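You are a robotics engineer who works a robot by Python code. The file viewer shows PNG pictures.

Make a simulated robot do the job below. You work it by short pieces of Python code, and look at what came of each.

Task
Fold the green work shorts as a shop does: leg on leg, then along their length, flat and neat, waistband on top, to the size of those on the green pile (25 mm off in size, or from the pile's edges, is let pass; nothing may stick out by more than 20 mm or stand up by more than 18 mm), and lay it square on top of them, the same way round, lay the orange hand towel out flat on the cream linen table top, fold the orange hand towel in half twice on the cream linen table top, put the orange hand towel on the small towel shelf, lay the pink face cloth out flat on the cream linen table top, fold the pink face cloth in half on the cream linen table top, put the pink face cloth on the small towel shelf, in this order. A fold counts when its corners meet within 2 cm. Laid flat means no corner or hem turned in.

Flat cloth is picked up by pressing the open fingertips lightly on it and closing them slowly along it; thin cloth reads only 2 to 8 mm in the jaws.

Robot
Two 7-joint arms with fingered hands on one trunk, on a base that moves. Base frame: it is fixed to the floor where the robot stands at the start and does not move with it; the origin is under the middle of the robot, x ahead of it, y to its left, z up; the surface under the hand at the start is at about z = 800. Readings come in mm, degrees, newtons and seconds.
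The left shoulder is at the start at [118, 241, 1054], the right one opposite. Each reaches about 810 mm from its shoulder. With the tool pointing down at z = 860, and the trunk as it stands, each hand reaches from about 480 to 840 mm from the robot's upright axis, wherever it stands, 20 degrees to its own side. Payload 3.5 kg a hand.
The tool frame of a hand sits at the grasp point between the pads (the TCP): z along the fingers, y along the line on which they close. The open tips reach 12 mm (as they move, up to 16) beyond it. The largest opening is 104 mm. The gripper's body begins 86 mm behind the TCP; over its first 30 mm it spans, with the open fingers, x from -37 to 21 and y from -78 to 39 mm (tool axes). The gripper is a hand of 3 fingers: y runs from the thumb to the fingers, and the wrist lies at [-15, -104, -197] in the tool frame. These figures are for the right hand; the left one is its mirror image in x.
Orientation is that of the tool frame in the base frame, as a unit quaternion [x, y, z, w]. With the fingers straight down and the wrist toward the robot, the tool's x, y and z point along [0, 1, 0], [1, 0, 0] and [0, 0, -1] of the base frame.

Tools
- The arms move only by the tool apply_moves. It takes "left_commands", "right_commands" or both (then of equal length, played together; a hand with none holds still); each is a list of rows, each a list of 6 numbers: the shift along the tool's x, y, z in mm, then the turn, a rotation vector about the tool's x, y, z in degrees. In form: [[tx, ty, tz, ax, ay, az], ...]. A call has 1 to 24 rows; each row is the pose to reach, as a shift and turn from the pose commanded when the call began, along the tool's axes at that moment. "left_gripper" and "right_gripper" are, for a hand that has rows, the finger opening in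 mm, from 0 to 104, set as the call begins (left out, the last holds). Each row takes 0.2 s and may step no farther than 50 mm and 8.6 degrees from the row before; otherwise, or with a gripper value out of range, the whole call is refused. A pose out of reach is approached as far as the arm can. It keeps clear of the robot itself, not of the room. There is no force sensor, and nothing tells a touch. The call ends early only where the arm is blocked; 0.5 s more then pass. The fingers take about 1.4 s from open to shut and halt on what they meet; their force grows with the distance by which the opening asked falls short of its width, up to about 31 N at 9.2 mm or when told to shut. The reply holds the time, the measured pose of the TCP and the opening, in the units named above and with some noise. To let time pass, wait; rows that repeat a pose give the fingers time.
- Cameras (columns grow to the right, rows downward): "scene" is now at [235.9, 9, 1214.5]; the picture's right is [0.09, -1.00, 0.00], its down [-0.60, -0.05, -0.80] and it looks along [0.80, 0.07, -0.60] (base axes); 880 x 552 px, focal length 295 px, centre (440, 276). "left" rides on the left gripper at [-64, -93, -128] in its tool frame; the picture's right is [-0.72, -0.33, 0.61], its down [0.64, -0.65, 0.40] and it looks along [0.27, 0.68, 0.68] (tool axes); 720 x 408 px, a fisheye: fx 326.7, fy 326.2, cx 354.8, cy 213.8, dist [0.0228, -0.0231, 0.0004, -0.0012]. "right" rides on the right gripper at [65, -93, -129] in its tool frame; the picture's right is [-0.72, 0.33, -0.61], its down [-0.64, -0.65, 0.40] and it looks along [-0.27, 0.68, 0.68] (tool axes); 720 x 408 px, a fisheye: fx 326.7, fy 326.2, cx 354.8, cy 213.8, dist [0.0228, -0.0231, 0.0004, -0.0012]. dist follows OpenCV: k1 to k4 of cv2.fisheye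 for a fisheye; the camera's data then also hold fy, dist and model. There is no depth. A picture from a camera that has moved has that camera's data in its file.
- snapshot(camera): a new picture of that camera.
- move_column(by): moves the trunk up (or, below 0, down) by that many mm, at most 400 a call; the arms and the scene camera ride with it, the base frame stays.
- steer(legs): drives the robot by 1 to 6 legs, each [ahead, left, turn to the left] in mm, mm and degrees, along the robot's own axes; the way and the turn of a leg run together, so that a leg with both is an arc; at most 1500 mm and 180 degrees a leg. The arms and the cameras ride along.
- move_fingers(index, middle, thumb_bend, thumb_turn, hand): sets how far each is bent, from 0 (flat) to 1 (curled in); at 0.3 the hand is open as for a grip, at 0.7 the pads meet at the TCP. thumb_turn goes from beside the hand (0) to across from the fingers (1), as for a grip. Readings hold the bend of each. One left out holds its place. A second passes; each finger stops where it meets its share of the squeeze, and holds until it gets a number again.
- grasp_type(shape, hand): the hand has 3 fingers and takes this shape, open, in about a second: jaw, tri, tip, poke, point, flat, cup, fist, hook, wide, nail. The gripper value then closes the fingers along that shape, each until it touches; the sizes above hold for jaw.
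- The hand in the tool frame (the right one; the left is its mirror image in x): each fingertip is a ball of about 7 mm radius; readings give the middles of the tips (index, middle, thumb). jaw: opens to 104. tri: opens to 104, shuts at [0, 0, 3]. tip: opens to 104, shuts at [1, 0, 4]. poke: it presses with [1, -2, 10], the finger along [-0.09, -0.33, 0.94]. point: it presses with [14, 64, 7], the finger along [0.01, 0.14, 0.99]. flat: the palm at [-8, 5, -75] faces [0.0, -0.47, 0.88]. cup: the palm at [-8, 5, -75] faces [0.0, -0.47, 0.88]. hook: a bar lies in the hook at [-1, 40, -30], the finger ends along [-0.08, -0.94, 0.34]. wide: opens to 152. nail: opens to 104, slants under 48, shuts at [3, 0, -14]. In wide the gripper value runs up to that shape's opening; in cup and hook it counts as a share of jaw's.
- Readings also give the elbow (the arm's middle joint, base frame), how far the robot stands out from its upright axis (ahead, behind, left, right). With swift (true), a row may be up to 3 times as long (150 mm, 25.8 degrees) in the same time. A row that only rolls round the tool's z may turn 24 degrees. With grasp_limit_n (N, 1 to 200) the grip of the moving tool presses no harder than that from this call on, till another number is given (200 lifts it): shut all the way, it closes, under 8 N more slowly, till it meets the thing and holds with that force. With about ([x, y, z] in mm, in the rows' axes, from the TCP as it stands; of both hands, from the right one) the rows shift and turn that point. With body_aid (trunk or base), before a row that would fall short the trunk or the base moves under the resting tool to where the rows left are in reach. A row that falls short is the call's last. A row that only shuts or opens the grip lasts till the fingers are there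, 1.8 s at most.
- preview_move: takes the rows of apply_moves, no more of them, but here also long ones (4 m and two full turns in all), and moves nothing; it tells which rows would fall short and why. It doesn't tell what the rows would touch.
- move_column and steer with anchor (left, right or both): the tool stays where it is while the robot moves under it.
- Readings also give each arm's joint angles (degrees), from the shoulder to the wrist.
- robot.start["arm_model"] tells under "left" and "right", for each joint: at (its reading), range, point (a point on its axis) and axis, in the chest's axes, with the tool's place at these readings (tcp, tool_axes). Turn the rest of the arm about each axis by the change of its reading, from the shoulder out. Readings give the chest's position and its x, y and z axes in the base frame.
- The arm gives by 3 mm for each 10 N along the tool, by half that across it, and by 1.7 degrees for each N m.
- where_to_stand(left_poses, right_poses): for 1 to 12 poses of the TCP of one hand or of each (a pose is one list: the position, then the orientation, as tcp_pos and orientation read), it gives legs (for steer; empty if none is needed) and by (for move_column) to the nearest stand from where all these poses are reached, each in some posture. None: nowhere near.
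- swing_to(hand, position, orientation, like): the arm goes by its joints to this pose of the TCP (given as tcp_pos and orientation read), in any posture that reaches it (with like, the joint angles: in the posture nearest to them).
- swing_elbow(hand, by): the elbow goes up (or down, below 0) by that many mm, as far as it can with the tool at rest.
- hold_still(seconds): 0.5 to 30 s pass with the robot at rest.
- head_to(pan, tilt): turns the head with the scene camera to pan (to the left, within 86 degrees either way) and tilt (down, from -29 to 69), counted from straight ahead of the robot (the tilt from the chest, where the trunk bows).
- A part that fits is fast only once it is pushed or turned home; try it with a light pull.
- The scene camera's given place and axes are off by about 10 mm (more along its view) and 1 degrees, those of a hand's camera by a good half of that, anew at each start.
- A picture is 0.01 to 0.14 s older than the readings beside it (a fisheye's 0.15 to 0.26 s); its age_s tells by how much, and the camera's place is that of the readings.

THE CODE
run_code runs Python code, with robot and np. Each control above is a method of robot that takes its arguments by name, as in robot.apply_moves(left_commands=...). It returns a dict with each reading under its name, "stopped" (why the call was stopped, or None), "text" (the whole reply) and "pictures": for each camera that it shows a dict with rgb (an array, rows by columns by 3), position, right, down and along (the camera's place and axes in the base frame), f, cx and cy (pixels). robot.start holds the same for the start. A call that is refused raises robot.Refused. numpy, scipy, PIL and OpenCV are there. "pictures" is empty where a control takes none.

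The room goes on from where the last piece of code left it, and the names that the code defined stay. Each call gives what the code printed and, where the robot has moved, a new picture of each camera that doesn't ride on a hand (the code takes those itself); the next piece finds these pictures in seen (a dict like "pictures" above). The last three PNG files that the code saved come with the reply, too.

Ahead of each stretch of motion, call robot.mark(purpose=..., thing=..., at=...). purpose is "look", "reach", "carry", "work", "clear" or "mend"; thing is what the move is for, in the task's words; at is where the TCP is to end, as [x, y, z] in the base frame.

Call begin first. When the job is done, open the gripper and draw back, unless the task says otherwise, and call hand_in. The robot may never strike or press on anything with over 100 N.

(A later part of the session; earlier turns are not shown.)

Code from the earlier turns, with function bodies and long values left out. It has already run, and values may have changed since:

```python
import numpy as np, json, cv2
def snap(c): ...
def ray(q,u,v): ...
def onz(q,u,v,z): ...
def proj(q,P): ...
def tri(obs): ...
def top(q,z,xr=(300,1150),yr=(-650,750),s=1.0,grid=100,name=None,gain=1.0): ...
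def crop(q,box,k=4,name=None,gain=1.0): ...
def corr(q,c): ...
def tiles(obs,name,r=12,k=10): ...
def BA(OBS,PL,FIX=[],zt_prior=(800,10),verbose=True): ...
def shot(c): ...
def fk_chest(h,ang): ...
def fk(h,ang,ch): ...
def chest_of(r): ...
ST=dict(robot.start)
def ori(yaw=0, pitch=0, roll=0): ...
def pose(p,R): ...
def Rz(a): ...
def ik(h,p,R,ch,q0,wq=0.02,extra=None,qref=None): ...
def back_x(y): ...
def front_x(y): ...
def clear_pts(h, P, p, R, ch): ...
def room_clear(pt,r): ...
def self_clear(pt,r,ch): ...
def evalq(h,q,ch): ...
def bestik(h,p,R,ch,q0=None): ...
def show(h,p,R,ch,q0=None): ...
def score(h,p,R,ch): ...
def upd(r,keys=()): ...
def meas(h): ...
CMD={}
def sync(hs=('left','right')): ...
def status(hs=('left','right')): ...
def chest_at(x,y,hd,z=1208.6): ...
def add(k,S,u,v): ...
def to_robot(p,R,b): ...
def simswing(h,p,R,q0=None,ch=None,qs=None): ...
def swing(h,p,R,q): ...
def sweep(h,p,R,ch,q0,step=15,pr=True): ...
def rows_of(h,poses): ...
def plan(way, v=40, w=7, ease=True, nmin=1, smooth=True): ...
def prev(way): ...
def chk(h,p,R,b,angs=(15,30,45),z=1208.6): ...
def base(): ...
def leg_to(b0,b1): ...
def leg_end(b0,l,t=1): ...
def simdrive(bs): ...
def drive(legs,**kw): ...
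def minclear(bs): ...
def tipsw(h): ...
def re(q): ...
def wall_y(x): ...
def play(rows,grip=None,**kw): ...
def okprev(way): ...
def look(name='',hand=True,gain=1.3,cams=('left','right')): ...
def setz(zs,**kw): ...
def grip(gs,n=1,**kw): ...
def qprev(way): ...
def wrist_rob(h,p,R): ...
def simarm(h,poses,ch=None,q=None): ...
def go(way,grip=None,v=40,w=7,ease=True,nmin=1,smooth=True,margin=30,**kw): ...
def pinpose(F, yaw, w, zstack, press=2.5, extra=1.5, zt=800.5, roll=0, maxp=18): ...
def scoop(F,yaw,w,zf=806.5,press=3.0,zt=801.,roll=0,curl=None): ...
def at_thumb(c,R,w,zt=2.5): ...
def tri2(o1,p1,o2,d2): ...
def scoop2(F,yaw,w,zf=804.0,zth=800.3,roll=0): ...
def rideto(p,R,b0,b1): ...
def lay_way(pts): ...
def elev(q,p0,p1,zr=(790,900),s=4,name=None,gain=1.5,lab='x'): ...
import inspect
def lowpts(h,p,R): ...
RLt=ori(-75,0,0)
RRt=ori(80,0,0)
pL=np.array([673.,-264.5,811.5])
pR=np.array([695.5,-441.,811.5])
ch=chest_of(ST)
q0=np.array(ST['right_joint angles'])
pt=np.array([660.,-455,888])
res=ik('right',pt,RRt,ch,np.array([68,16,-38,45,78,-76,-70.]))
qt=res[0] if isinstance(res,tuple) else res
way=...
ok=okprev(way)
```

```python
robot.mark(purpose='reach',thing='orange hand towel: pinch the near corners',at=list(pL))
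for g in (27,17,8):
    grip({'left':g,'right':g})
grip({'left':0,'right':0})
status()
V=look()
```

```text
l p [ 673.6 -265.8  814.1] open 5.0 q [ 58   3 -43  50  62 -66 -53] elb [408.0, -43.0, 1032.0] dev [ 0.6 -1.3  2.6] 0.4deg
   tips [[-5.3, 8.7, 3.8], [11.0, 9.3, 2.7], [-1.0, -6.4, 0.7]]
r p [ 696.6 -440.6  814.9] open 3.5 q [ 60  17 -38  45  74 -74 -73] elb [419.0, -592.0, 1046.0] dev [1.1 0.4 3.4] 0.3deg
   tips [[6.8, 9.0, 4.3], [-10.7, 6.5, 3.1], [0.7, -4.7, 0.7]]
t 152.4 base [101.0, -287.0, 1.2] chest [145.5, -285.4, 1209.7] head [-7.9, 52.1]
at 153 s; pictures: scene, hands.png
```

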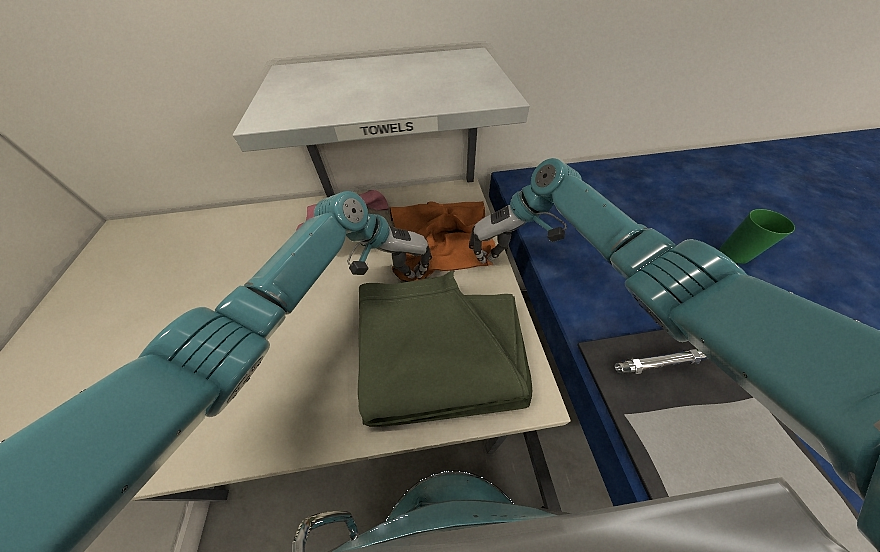

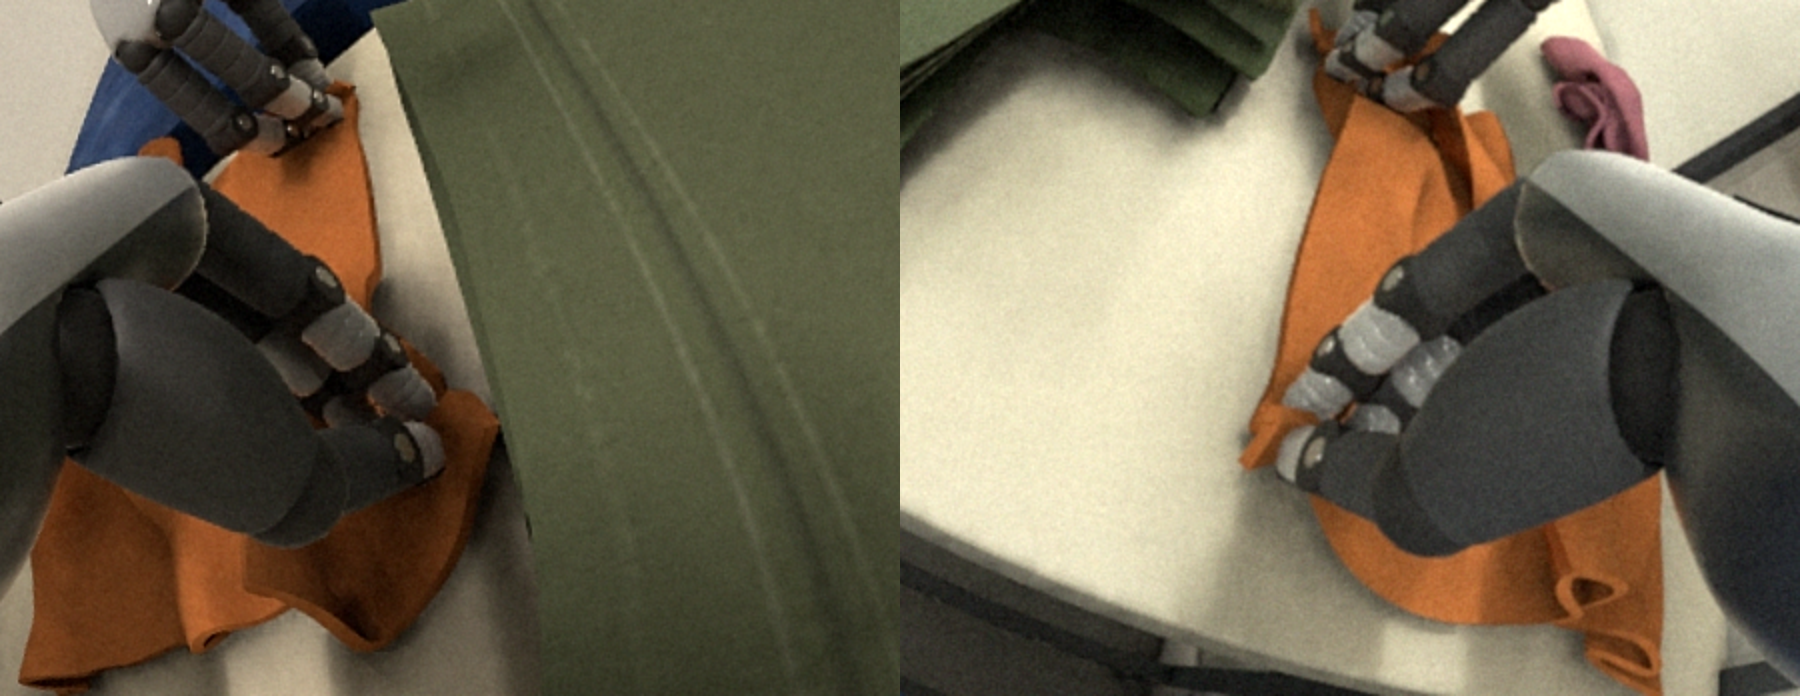

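```python
def sym(xc,yc,z,half,yaw,roll,pitch=0,hd=0):
    c,s=np.cos(np.radians(hd)),np.sin(np.radians(hd))
    n=np.array([-s,c,0.])
    C=np.array([xc,yc,z],float)
    return {'left':(C+n*half,ori(hd-yaw,pitch,roll)),'right':(C-n*half,ori(hd+yaw,pitch,-roll))}
def ways(L): return {h:[p[h] for p in L] for h in ('left','right')}
W1=[sym(682,-350,865,89,77,10),sym(678,-340,950,91,76,24),sym(676,-320,1100,92,75,34)]
W2=[sym(676,-290,1310,92,75,45)]
way=ways(W1+W2)
print(okprev(way))
rows=plan(way,v=40,w=7)
print(type(rows), len(rows['left']))
for h in ('left','right'):
    out=simarm(h,rows[h])
    print(type(out),len(out))
    for o in out[::3]+[out[-1]]: print(h,[np.round(x,0) if isinstance(x,np.ndarray) and x.size<9 else (x if not isinstance(x,np.ndarray) else '') for x in o])
```

```text
True
<class 'dict'> 15
<class 'tuple'> 3
Traceback (most recent call last):
  File "code105", line 16, in <module>
    for o in out[::3]+[out[-1]]: print(h,[np.round(x,0) if isinstance(x,np.ndarray) and x.size<9 else (x if not isinstance(x,np.ndarray) else '') for x in o])
             ~~~~~~~~^~~~~~~~~~
TypeError: can only concatenate tuple (not "list") to tuple
at 153 s; pictures: scene
```

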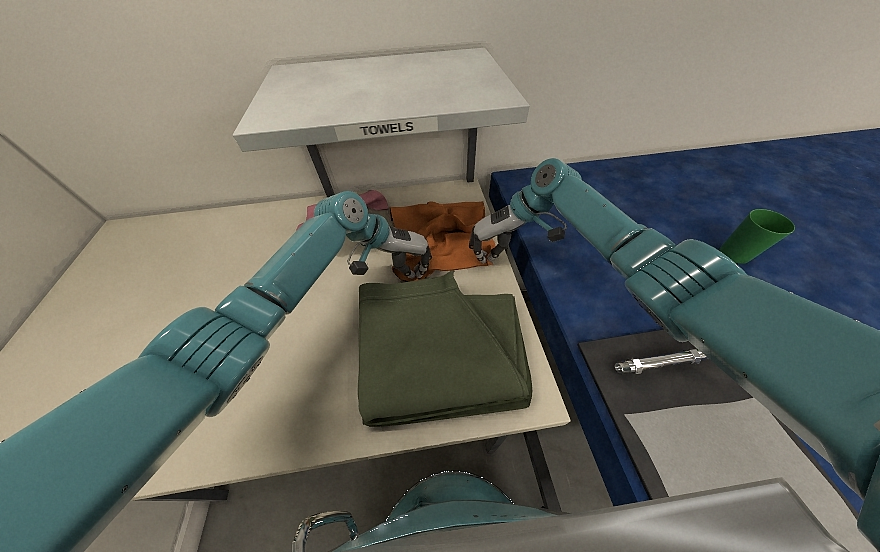

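```python
def simshow(way,ch=None,q=None,v=40,w=7,step=3,start=None):
    if start is not None:
        old={h:CMD[h] for h in start}
        for h in start: CMD[h]=start[h]
    try:
        rows=plan(way,v=v,w=w)
    finally:
        if start is not None:
            for h in old: CMD[h]=old[h]
    res={}
    for h in way:
        out=simarm(h,rows[h],ch,None if q is None else q[h])
        res[h]=out
    return rows,res
rows,res=simshow(way)
for h in res:
    for x in res[h]:
        print(h,type(x), np.round(x,0) if isinstance(x,np.ndarray) else x)
```

```text
left <class 'dict'> {'wall': np.float64(508.90059264790034), 'back': np.float64(308.7548176918384), 'table': np.float64(74.81243958142784), 'shelf': np.float64(49.9987339825182), 'self': np.float64(116.93532353227172), 'lim': np.float64(18.253585467541384)}
left <class 'numpy.ndarray'> [ 97.  14. -35.  90.  55. -97. -36.]
left <class 'numpy.ndarray'> [ 456.   17. 1232.]
right <class 'dict'> {'wall': np.float64(942.896291994492), 'back': np.float64(299.534586492475), 'table': np.float64(74.84141455466806), 'shelf': np.float64(53.50977821207944), 'self': np.float64(143.11912622755074), 'lim': np.float64(18.083094007342822)}
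right <class 'numpy.ndarray'> [ 98.  19. -36.  93.  58. -97. -34.]
right <class 'numpy.ndarray'> [ 462. -602. 1233.]
at 153 s; pictures: none, as the robot has not moved
```

```python
robot.mark(purpose='carry',thing='orange hand towel',at=[676,-228,1100])
r=go(ways(W1),v=32,w=7)
status()
V=look()
```

```text
l p [ 676.2 -228.9 1099.3] open 0.0 q [ 71  16 -41 101  48 -86 -30] elb [434.0, 28.0, 1096.0] dev [ 0.2 -0.9 -0.7] 0.4deg
   tips [[-7.6, 3.6, 3.2], [11.4, 0.1, -0.8], [0.8, 4.7, -1.9]]
r p [ 675.7 -412.3 1099.9] open 0.0 q [ 67  30 -36 108  56 -85 -33] elb [419.0, -657.0, 1093.0] dev [-0.3 -0.3 -0.1] 0.3deg
   tips [[7.4, 7.5, 3.6], [-10.6, 4.1, 2.3], [1.7, -5.0, 1.9]]
t 155.8 base [100.9, -287.0, 1.2] chest [146.4, -285.5, 1209.6] head [-7.9, 52.1]
at 156 s; pictures: scene, hands.png
```

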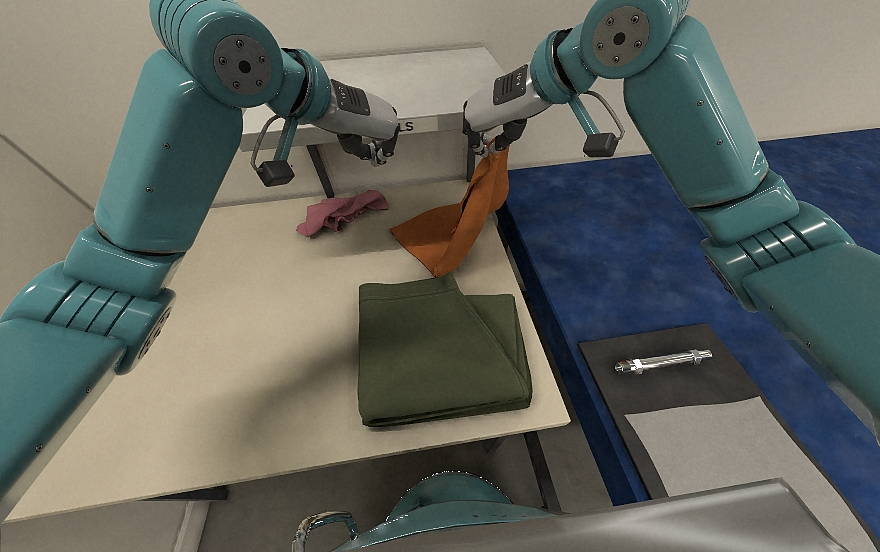

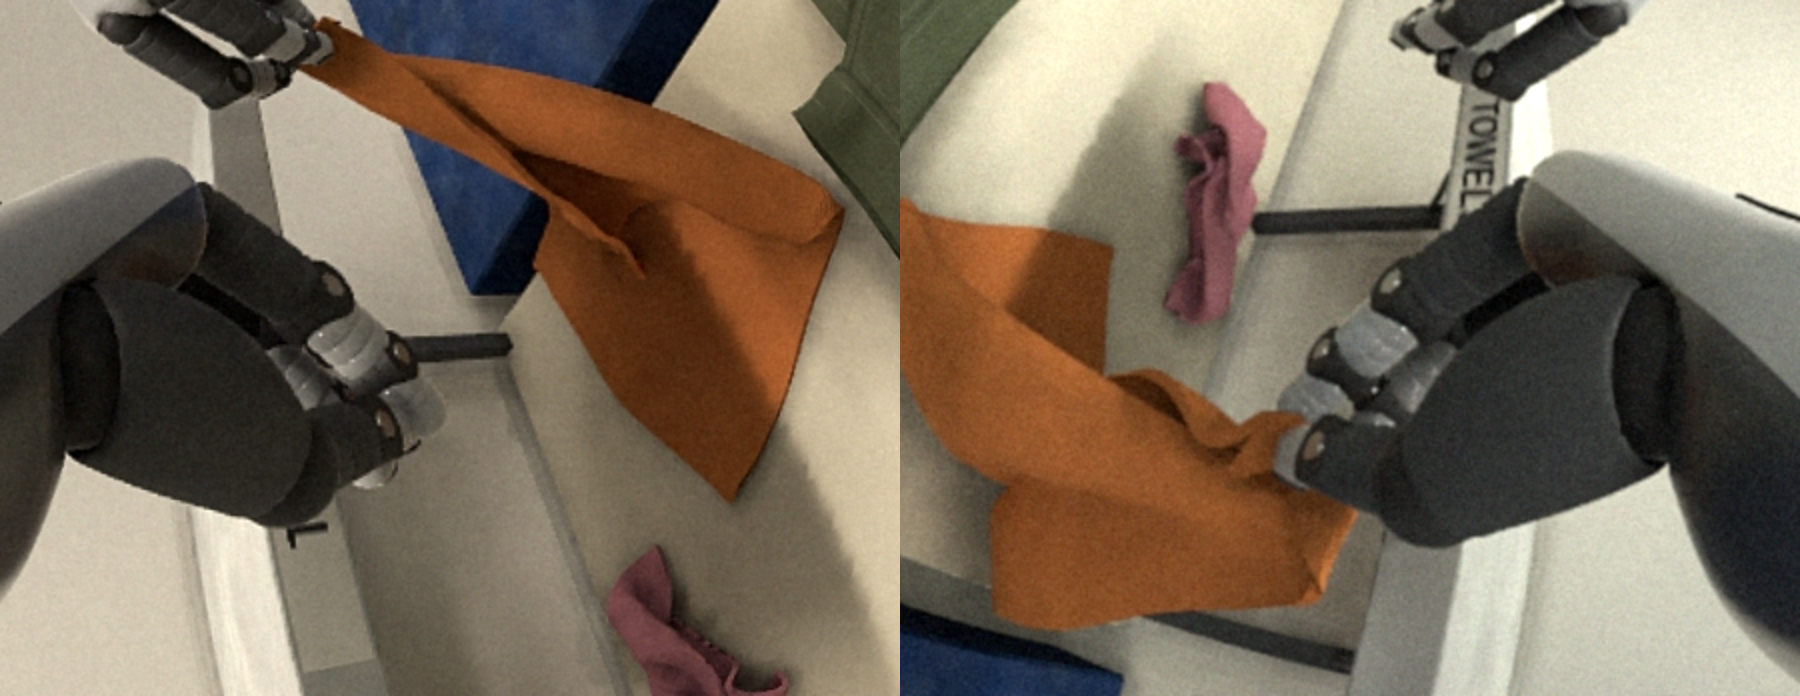

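```python
V=look()
print(V['left']['rgb'].shape)
crop(V['left'],(250,0,720,408),k=3,name='c1.png',gain=1.5)
crop(V['right'],(0,60,450,408),k=3,name='c2.png',gain=1.5)
crop(V['scene'],(370,120,530,300),k=6,name='c3.png',gain=1.4)
```

```text
(408, 720, 3)
at 158 s; pictures: c1.png, c2.png, c3.png
```

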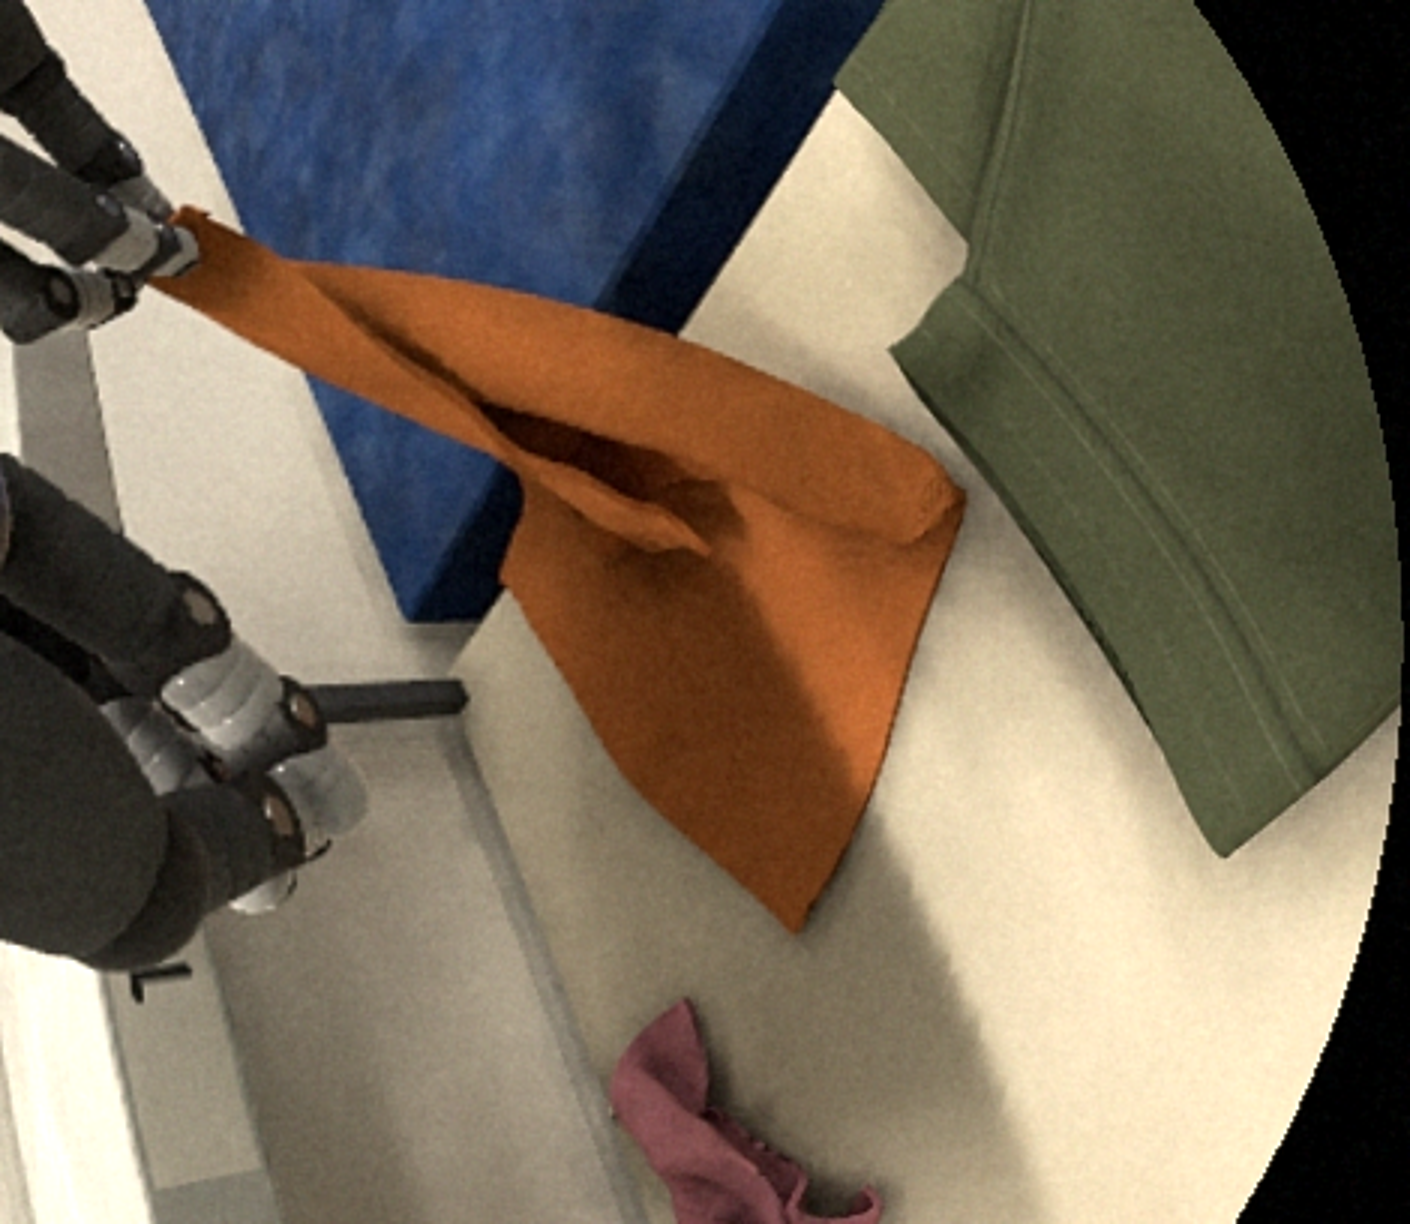

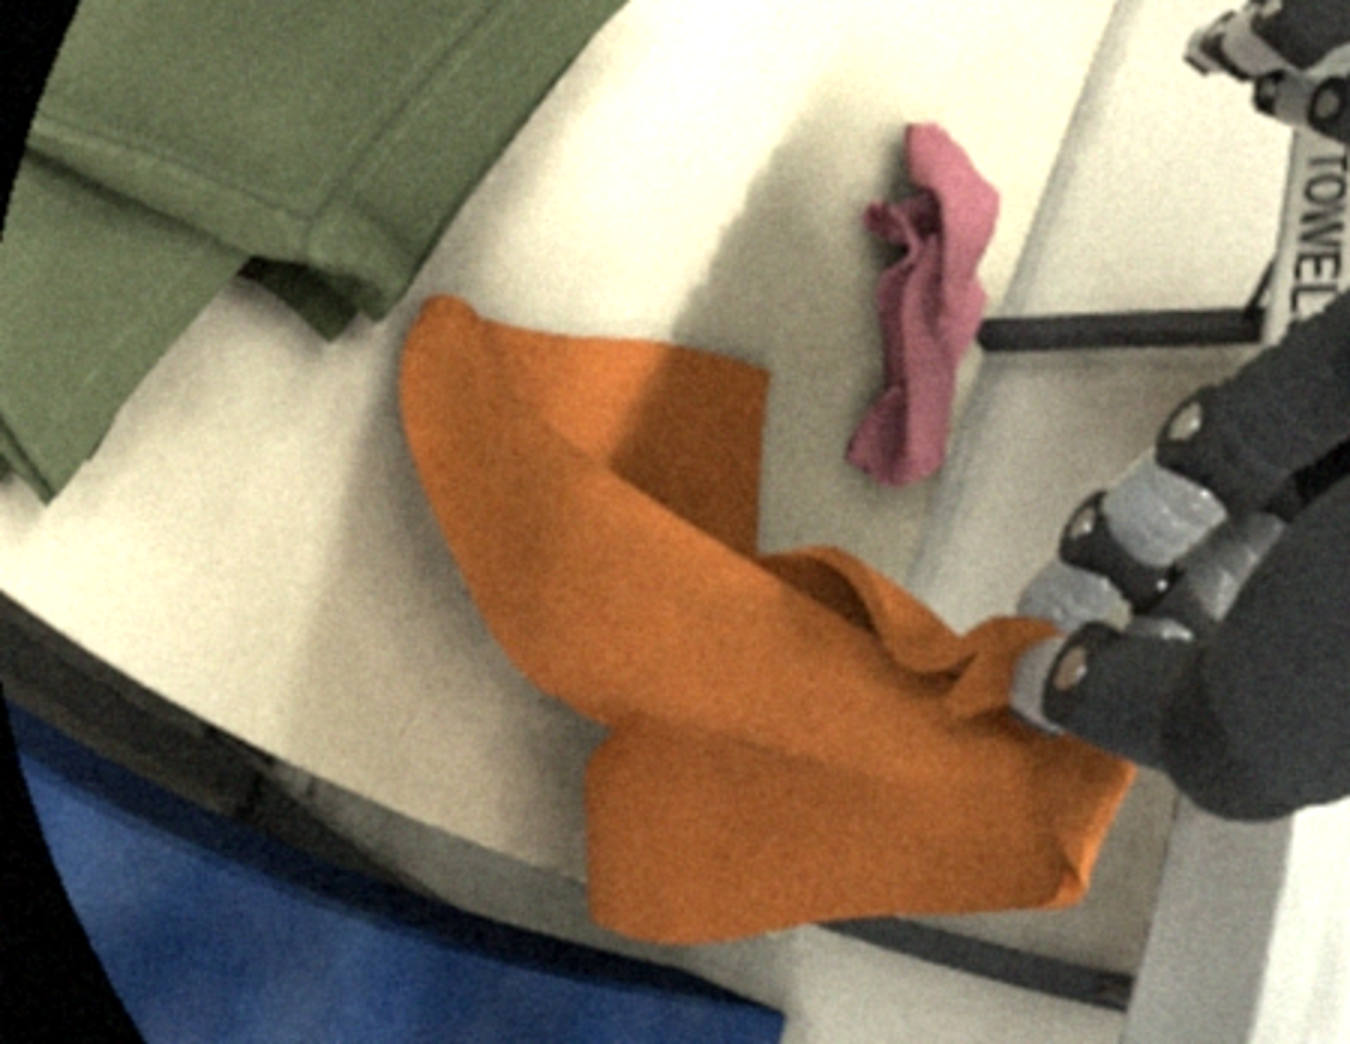

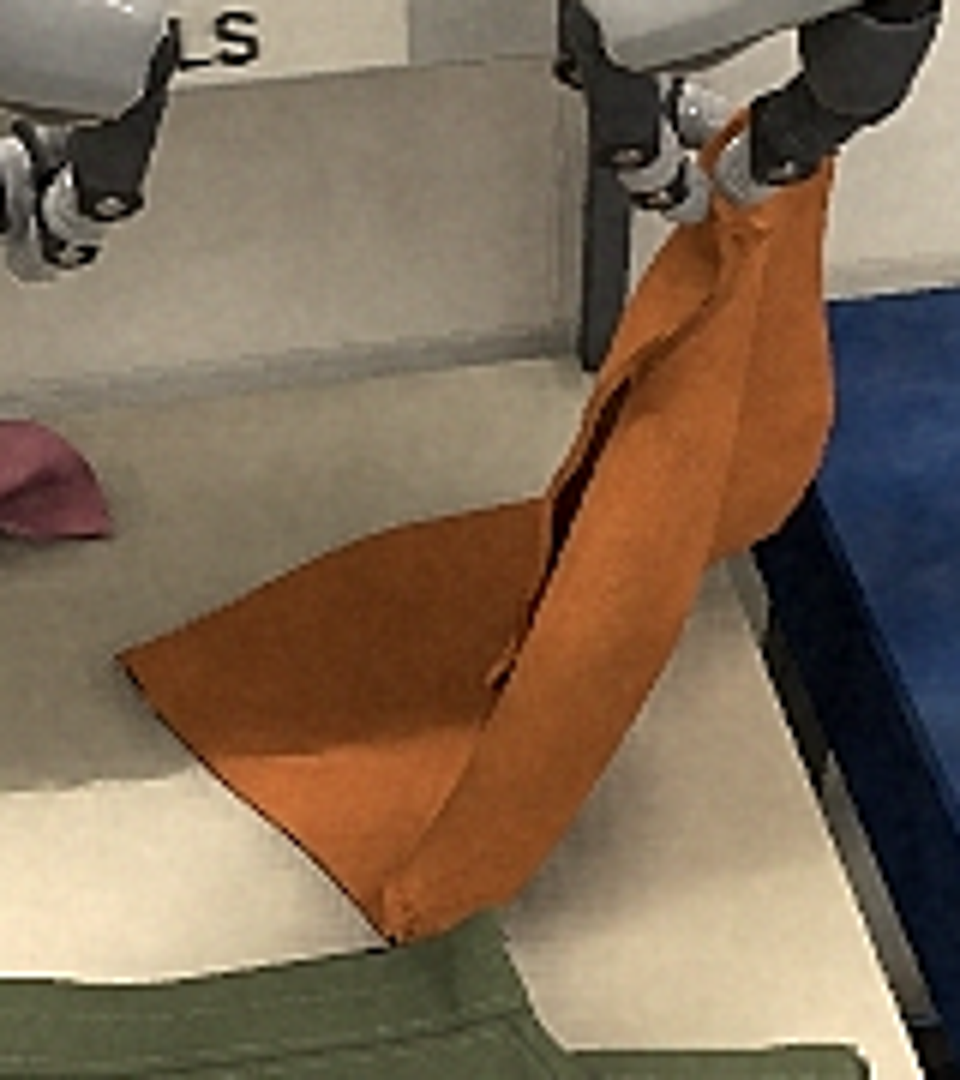

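```python
L,S,Rr=V['left'],V['scene'],V['right']
print('hang',tri([(L,486.7,183.3),(S,451.7,234.7)]))
print('far-left',tri([(L,515.7,311.7),(S,389.5,229.5),(Rr,768/3,60+373/3)]), onz(L,515.7,311.7,802))
print('far-right',onz(L,417.7,193.3,802))
print('bend',tri([(L,571,165),(S,370+392/6,120+942/6)]), onz(L,571,165,803))
print('far edge kink',onz(L,250+622/3,772/3,802))
top(L,802,xr=(600,1000),yr=(-520,-120),s=2.5,grid=50,name='t.png',gain=1.5)
```

```text
hang (array([ 753.09534518, -363.70466   ,  843.46948675]), [np.float64(0.5654401636166773), np.float64(0.5654401636167811)])
far-left (array([ 838.42657108, -209.2730874 ,  801.29452578]), [np.float64(0.7248650611353931), np.float64(0.8225284300029181), np.float64(1.2127414706322899)]) [ 836.99024356 -208.81581142  802.        ]
far-right [ 931.36137442 -486.73908208  802.        ]
bend (array([ 654.68608368, -312.86010176,  814.03892514]), [np.float64(0.037955302316796585), np.float64(0.037955302316810414)]) [ 658.53942098 -317.35647544  803.        ]
far edge kink [ 904.01124697 -332.94952518  802.        ]
at 158 s; pictures: t.png
```

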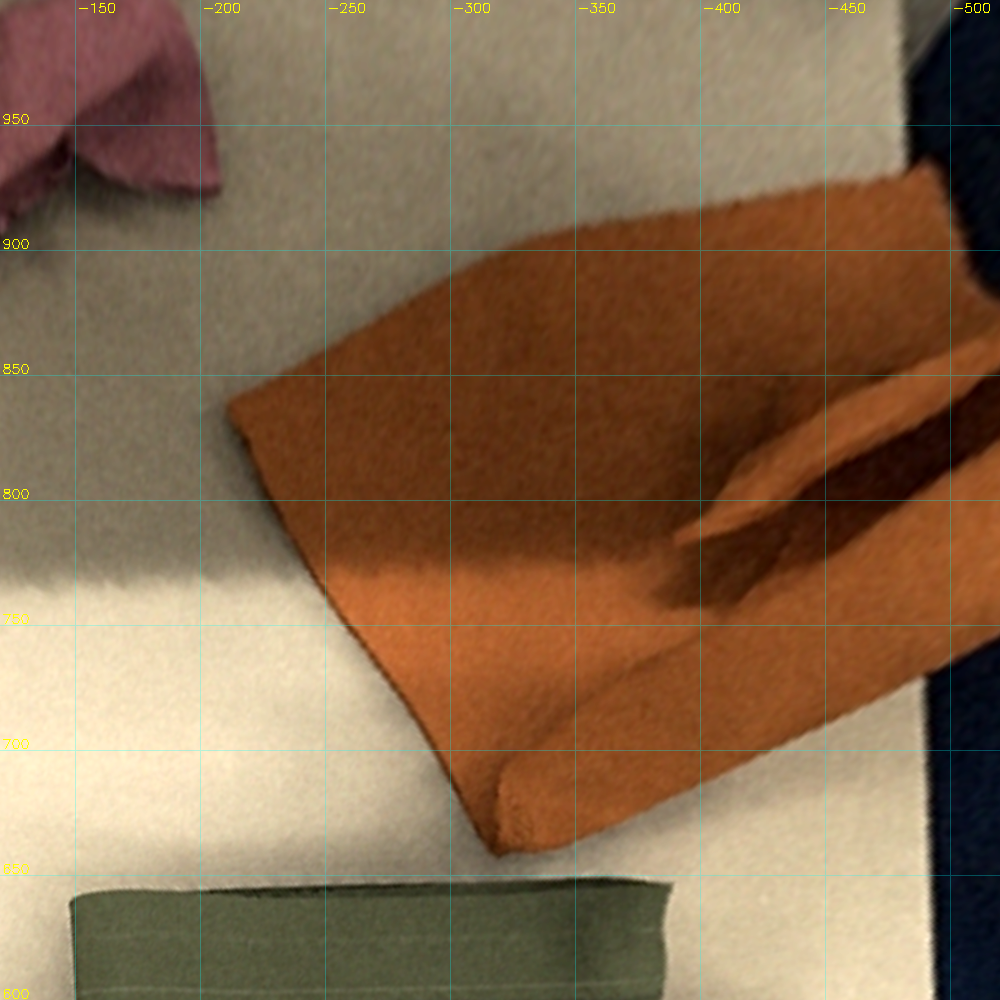

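```python
way={'right':[((684,-375,1190),ori(72,0,-40)),((690,-290,1280),ori(70,0,-45))],
     'left':[((630,-150,1100),ori(-68,15,20)),((560,-80,1080),ori(-60,35,0))]}
print(okprev(way))
rows,res=simshow(way)
for h in res: print(h,{k:round(v) for k,v in res[h][0].items()},res[h][1].round(),res[h][2].round())
print(base())
```

```text
True
right {'wall': 846, 'back': 356, 'table': 249, 'shelf': 85, 'self': 119, 'lim': 21} [ 98.   6. -44.  86.  45. -94. -25.] [ 473. -531. 1231.]
left {'wall': 390, 'back': 358, 'table': 148, 'shelf': 78, 'self': 147, 'lim': 25} [ 28.  37.   5. 119.  91. -74. -29.] [270. 143. 995.]
[ 100.9 -287.     1.2]
at 158 s; pictures: scene
```

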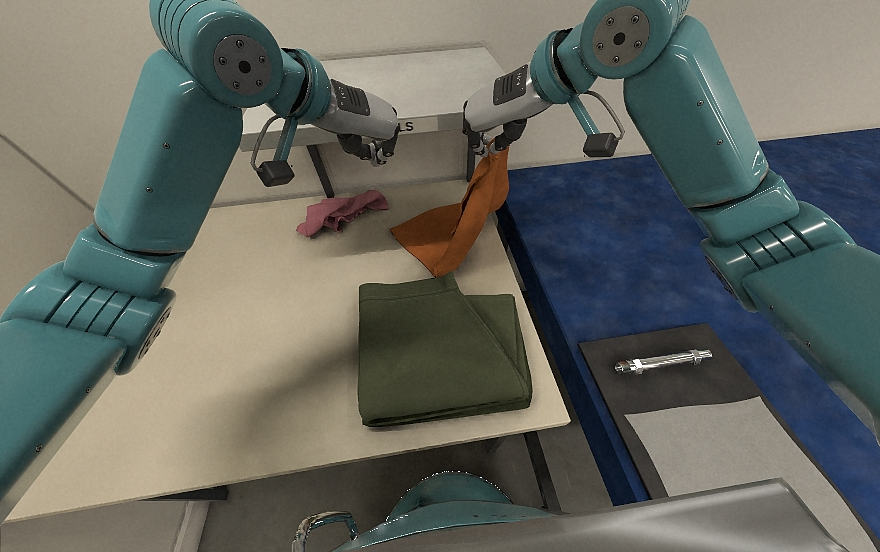

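```python
for p,R in [((560,-130,1080),ori(-40,35,0)),((570,-140,1060),ori(-30,40,0)),((580,-150,1060),ori(-45,30,0)),((580,-130,1060),ori(-20,45,-10))]:
    way={'left':[(p,R)]}
    rows,res=simshow(way)
    for h in res: print(p,{k:round(v) for k,v in res[h][0].items()},res[h][1].round(),res[h][2].round())
```

```text
(560, -130, 1080) {'wall': 415, 'back': 359, 'table': 128, 'shelf': 78, 'self': 145, 'lim': 6} [ 25.  32.  -4. 138.  55. -70.   2.] [265. 118. 973.]
(570, -140, 1060) {'wall': 436, 'back': 359, 'table': 115, 'shelf': 77, 'self': 145, 'lim': 2} [ 18.  28.  -9. 142.  34. -62.   9.] [236.  94. 948.]
(580, -150, 1060) {'wall': 426, 'back': 358, 'table': 131, 'shelf': 77, 'self': 145, 'lim': 14} [ 32.  31. -11. 130.  57. -72.  -2.] [294. 108. 981.]
(580, -130, 1060) {'wall': 452, 'back': 358, 'table': 105, 'shelf': 76, 'self': 133, 'lim': 2} [ 12.  20.  -7. 142.  22. -58.  17.] [210.  55. 925.]
at 158 s; pictures: none, as the robot has not moved
```

```python
way={'right':[((678,-375,1190),ori(72,0,-40)),((676,-280,1280),ori(70,0,-45))],
     'left':[((640,-180,1090),ori(-62,14,18)),((590,-140,1070),ori(-45,30,0))]}
robot.mark(purpose='carry',thing='orange hand towel',at=[676,-280,1280])
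r=go(way,grip={'left':70},v=28,w=7)
status()
V=look()
legs=simdrive([base(),np.array([70,70,0])])
print(legs)
```

```text
l p [ 590.1 -140.5 1069.5] open 70.0 q [ 34  31  -9 127  59 -72  -4] elb [301.0, 108.0, 988.0] dev [ 0.1 -0.5 -0.5] 0.1deg
   tips [[-6.7, 42.5, 4.3], [10.4, 41.6, 4.3], [0.3, -42.5, 3.8]]
r p [ 675.2 -280.1 1279.9] open 0.0 q [101   9 -51  89  50 -91 -18] elb [470.0, -542.0, 1250.0] dev [-0.8 -0.1 -0.1] 0.1deg
   tips [[5.8, 7.7, 5.1], [-14.6, 2.4, 2.8], [1.2, -6.3, 2.1]]
t 160.8 base [100.9, -287.0, 1.2] chest [145.2, -285.5, 1212.2] head [-7.9, 52.1]
[[  0.   0.   0.]
 [-27. 357.  -1.]] {'lwall': 73, 'ltable': 137, 'lshelf': 94, 'rshelf': 115}
[[0.0, 0.0, 0.0], [-27.160375212577517, 357.3105341376503, -1.2]]
at 161 s; pictures: scene, hands.png
```

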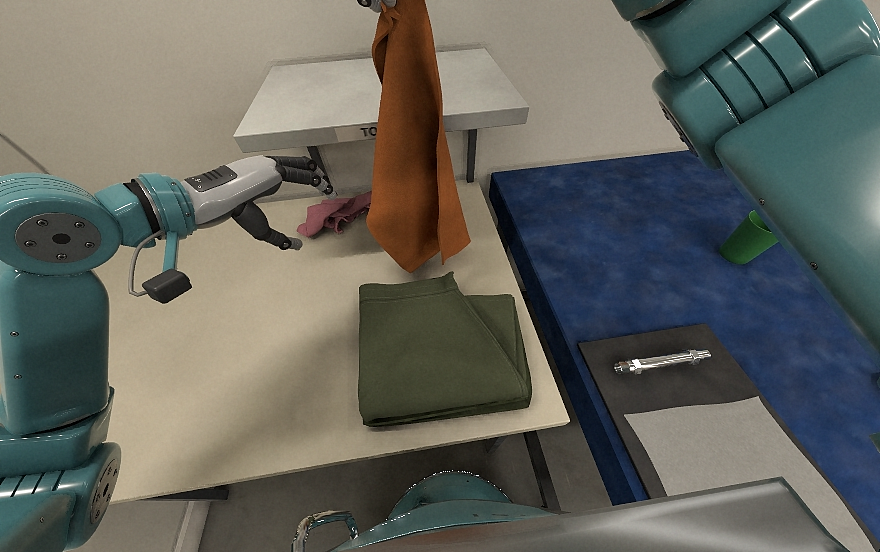

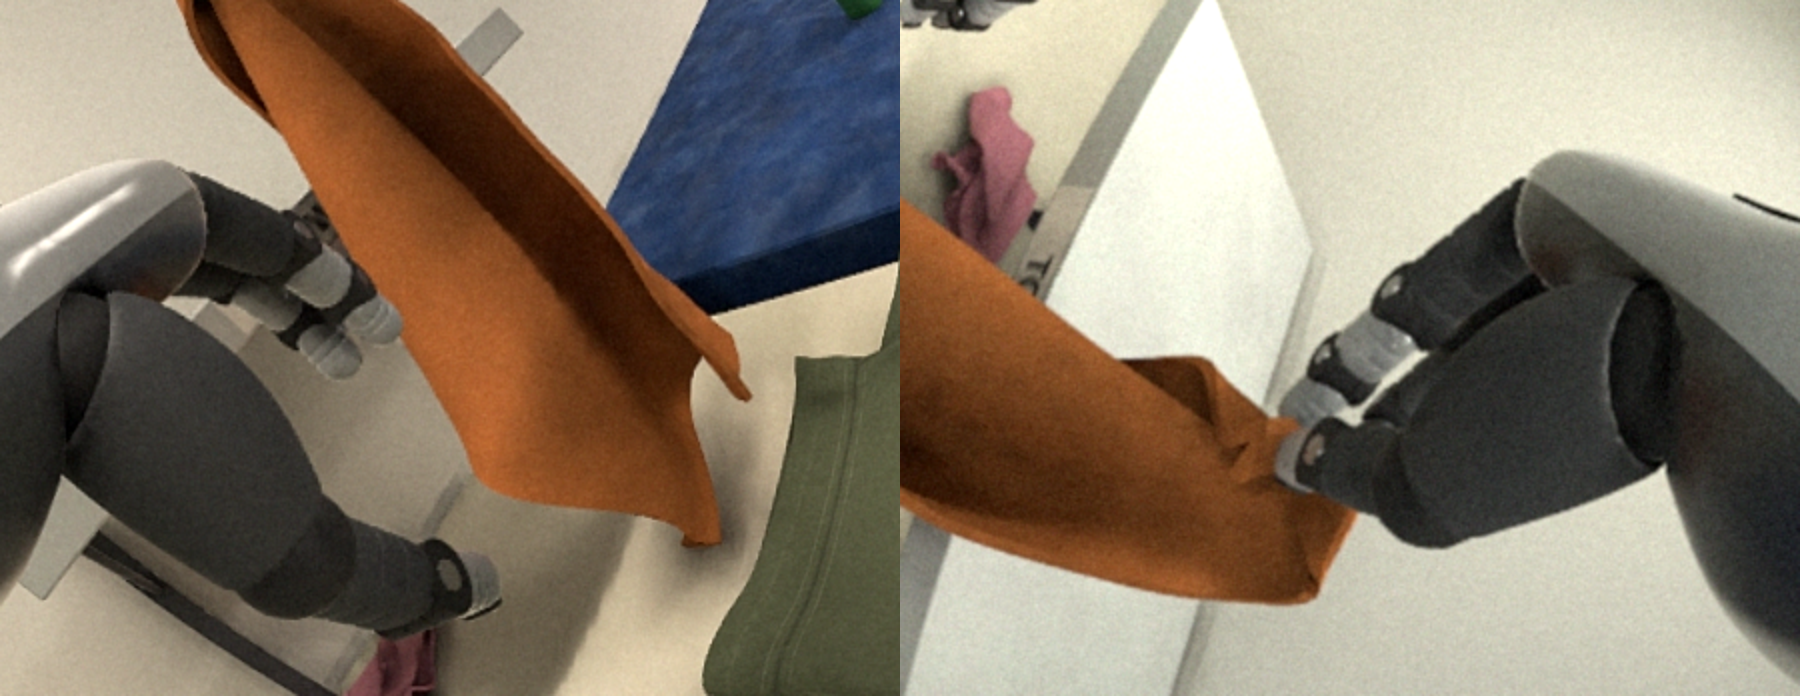

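```python
robot.mark(purpose='carry',thing='orange hand towel',at=[645,65,1280])
r=drive(legs[1:])
status()
V=look()
```

```text
l p [ 561.4  208.7 1069.5] open 70.0 q [ 34  30 -10 127  59 -72  -4] elb [277.0, 463.0, 988.0] dev [0. 0. 0.] 0.0deg
   tips [[-6.7, 42.5, 4.3], [10.4, 41.6, 4.3], [0.3, -42.5, 3.8]]
r p [ 644.1   68.  1279.5] open 0.0 q [101   9 -51  89  50 -91 -18] elb [433.0, -191.0, 1249.0] dev [0. 0. 0.] 0.0deg
   tips [[5.8, 7.7, 5.1], [-14.6, 2.4, 2.8], [1.2, -6.3, 2.1]]
t 163.7 base [70.2, 75.3, 0.1] chest [113.9, 73.3, 1212.0] head [-7.9, 52.1]
at 164 s; pictures: scene, hands.png
```

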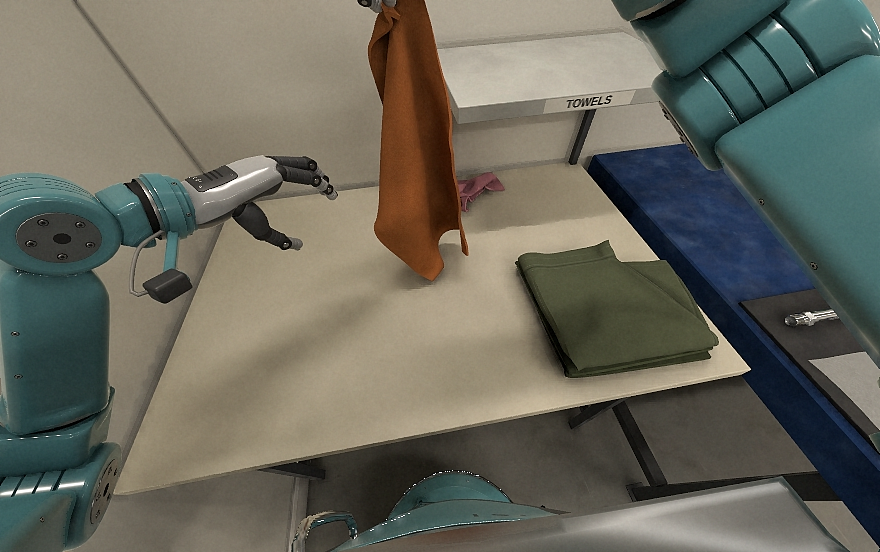

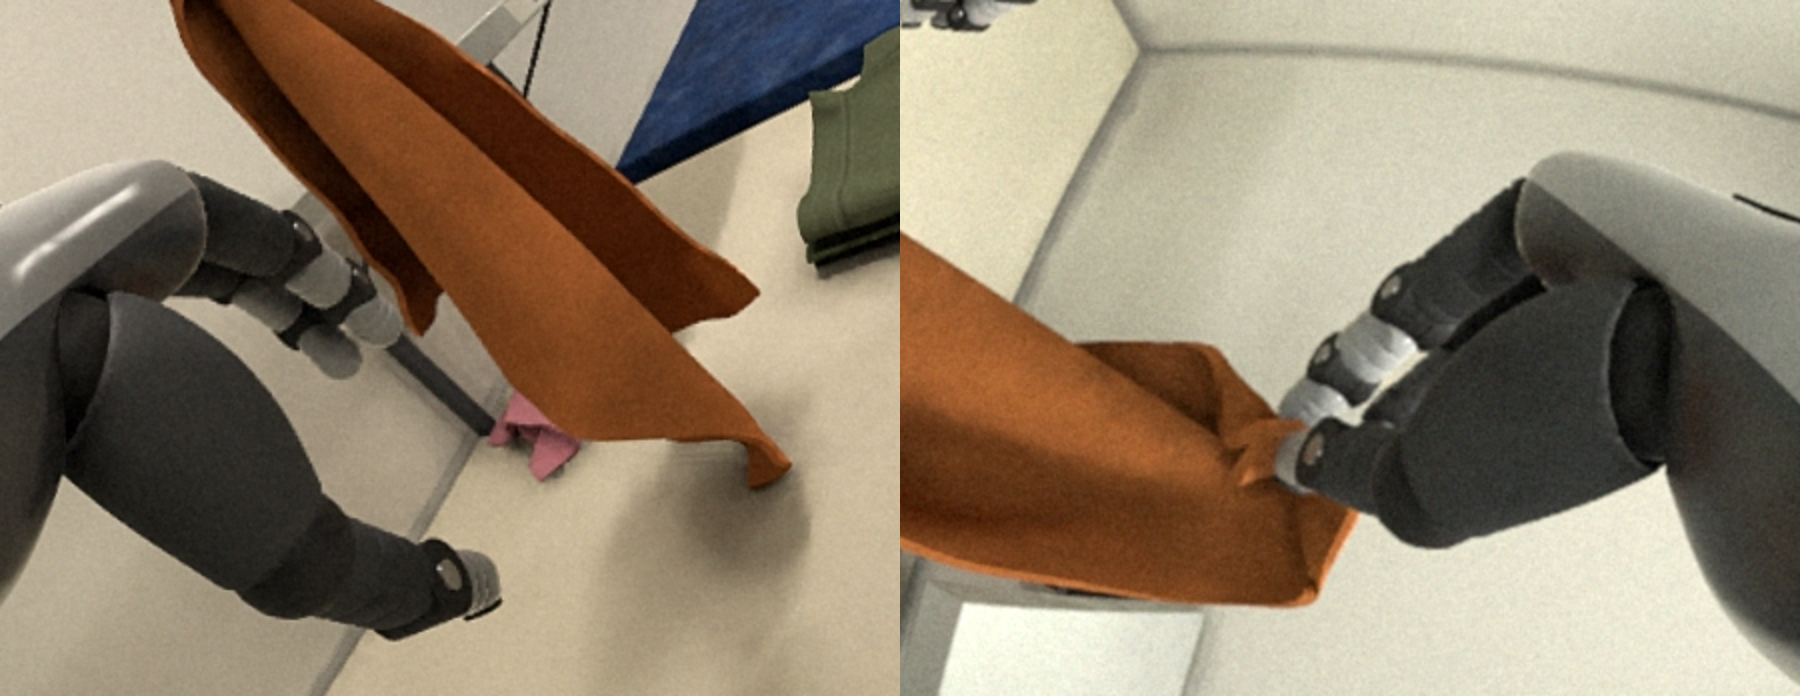

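```python
V=look()
crop(V['left'],(150,0,620,408),k=3,name='c1.png',gain=1.5)
crop(V['right'],(0,100,400,408),k=3,name='c2.png',gain=1.5)
crop(V['scene'],(340,0,500,300),k=4,name='c3.png',gain=1.4)
print(V['left']['position'],V['right']['position'],V['scene']['position'])
```

```text
[ 412.75693241  266.19566211 1129.54949525] [ 485.30505235   31.56454423 1320.67260021] [ 220.66410364   63.34197032 1341.05273065]
at 168 s; pictures: c1.png, c2.png, c3.png
```

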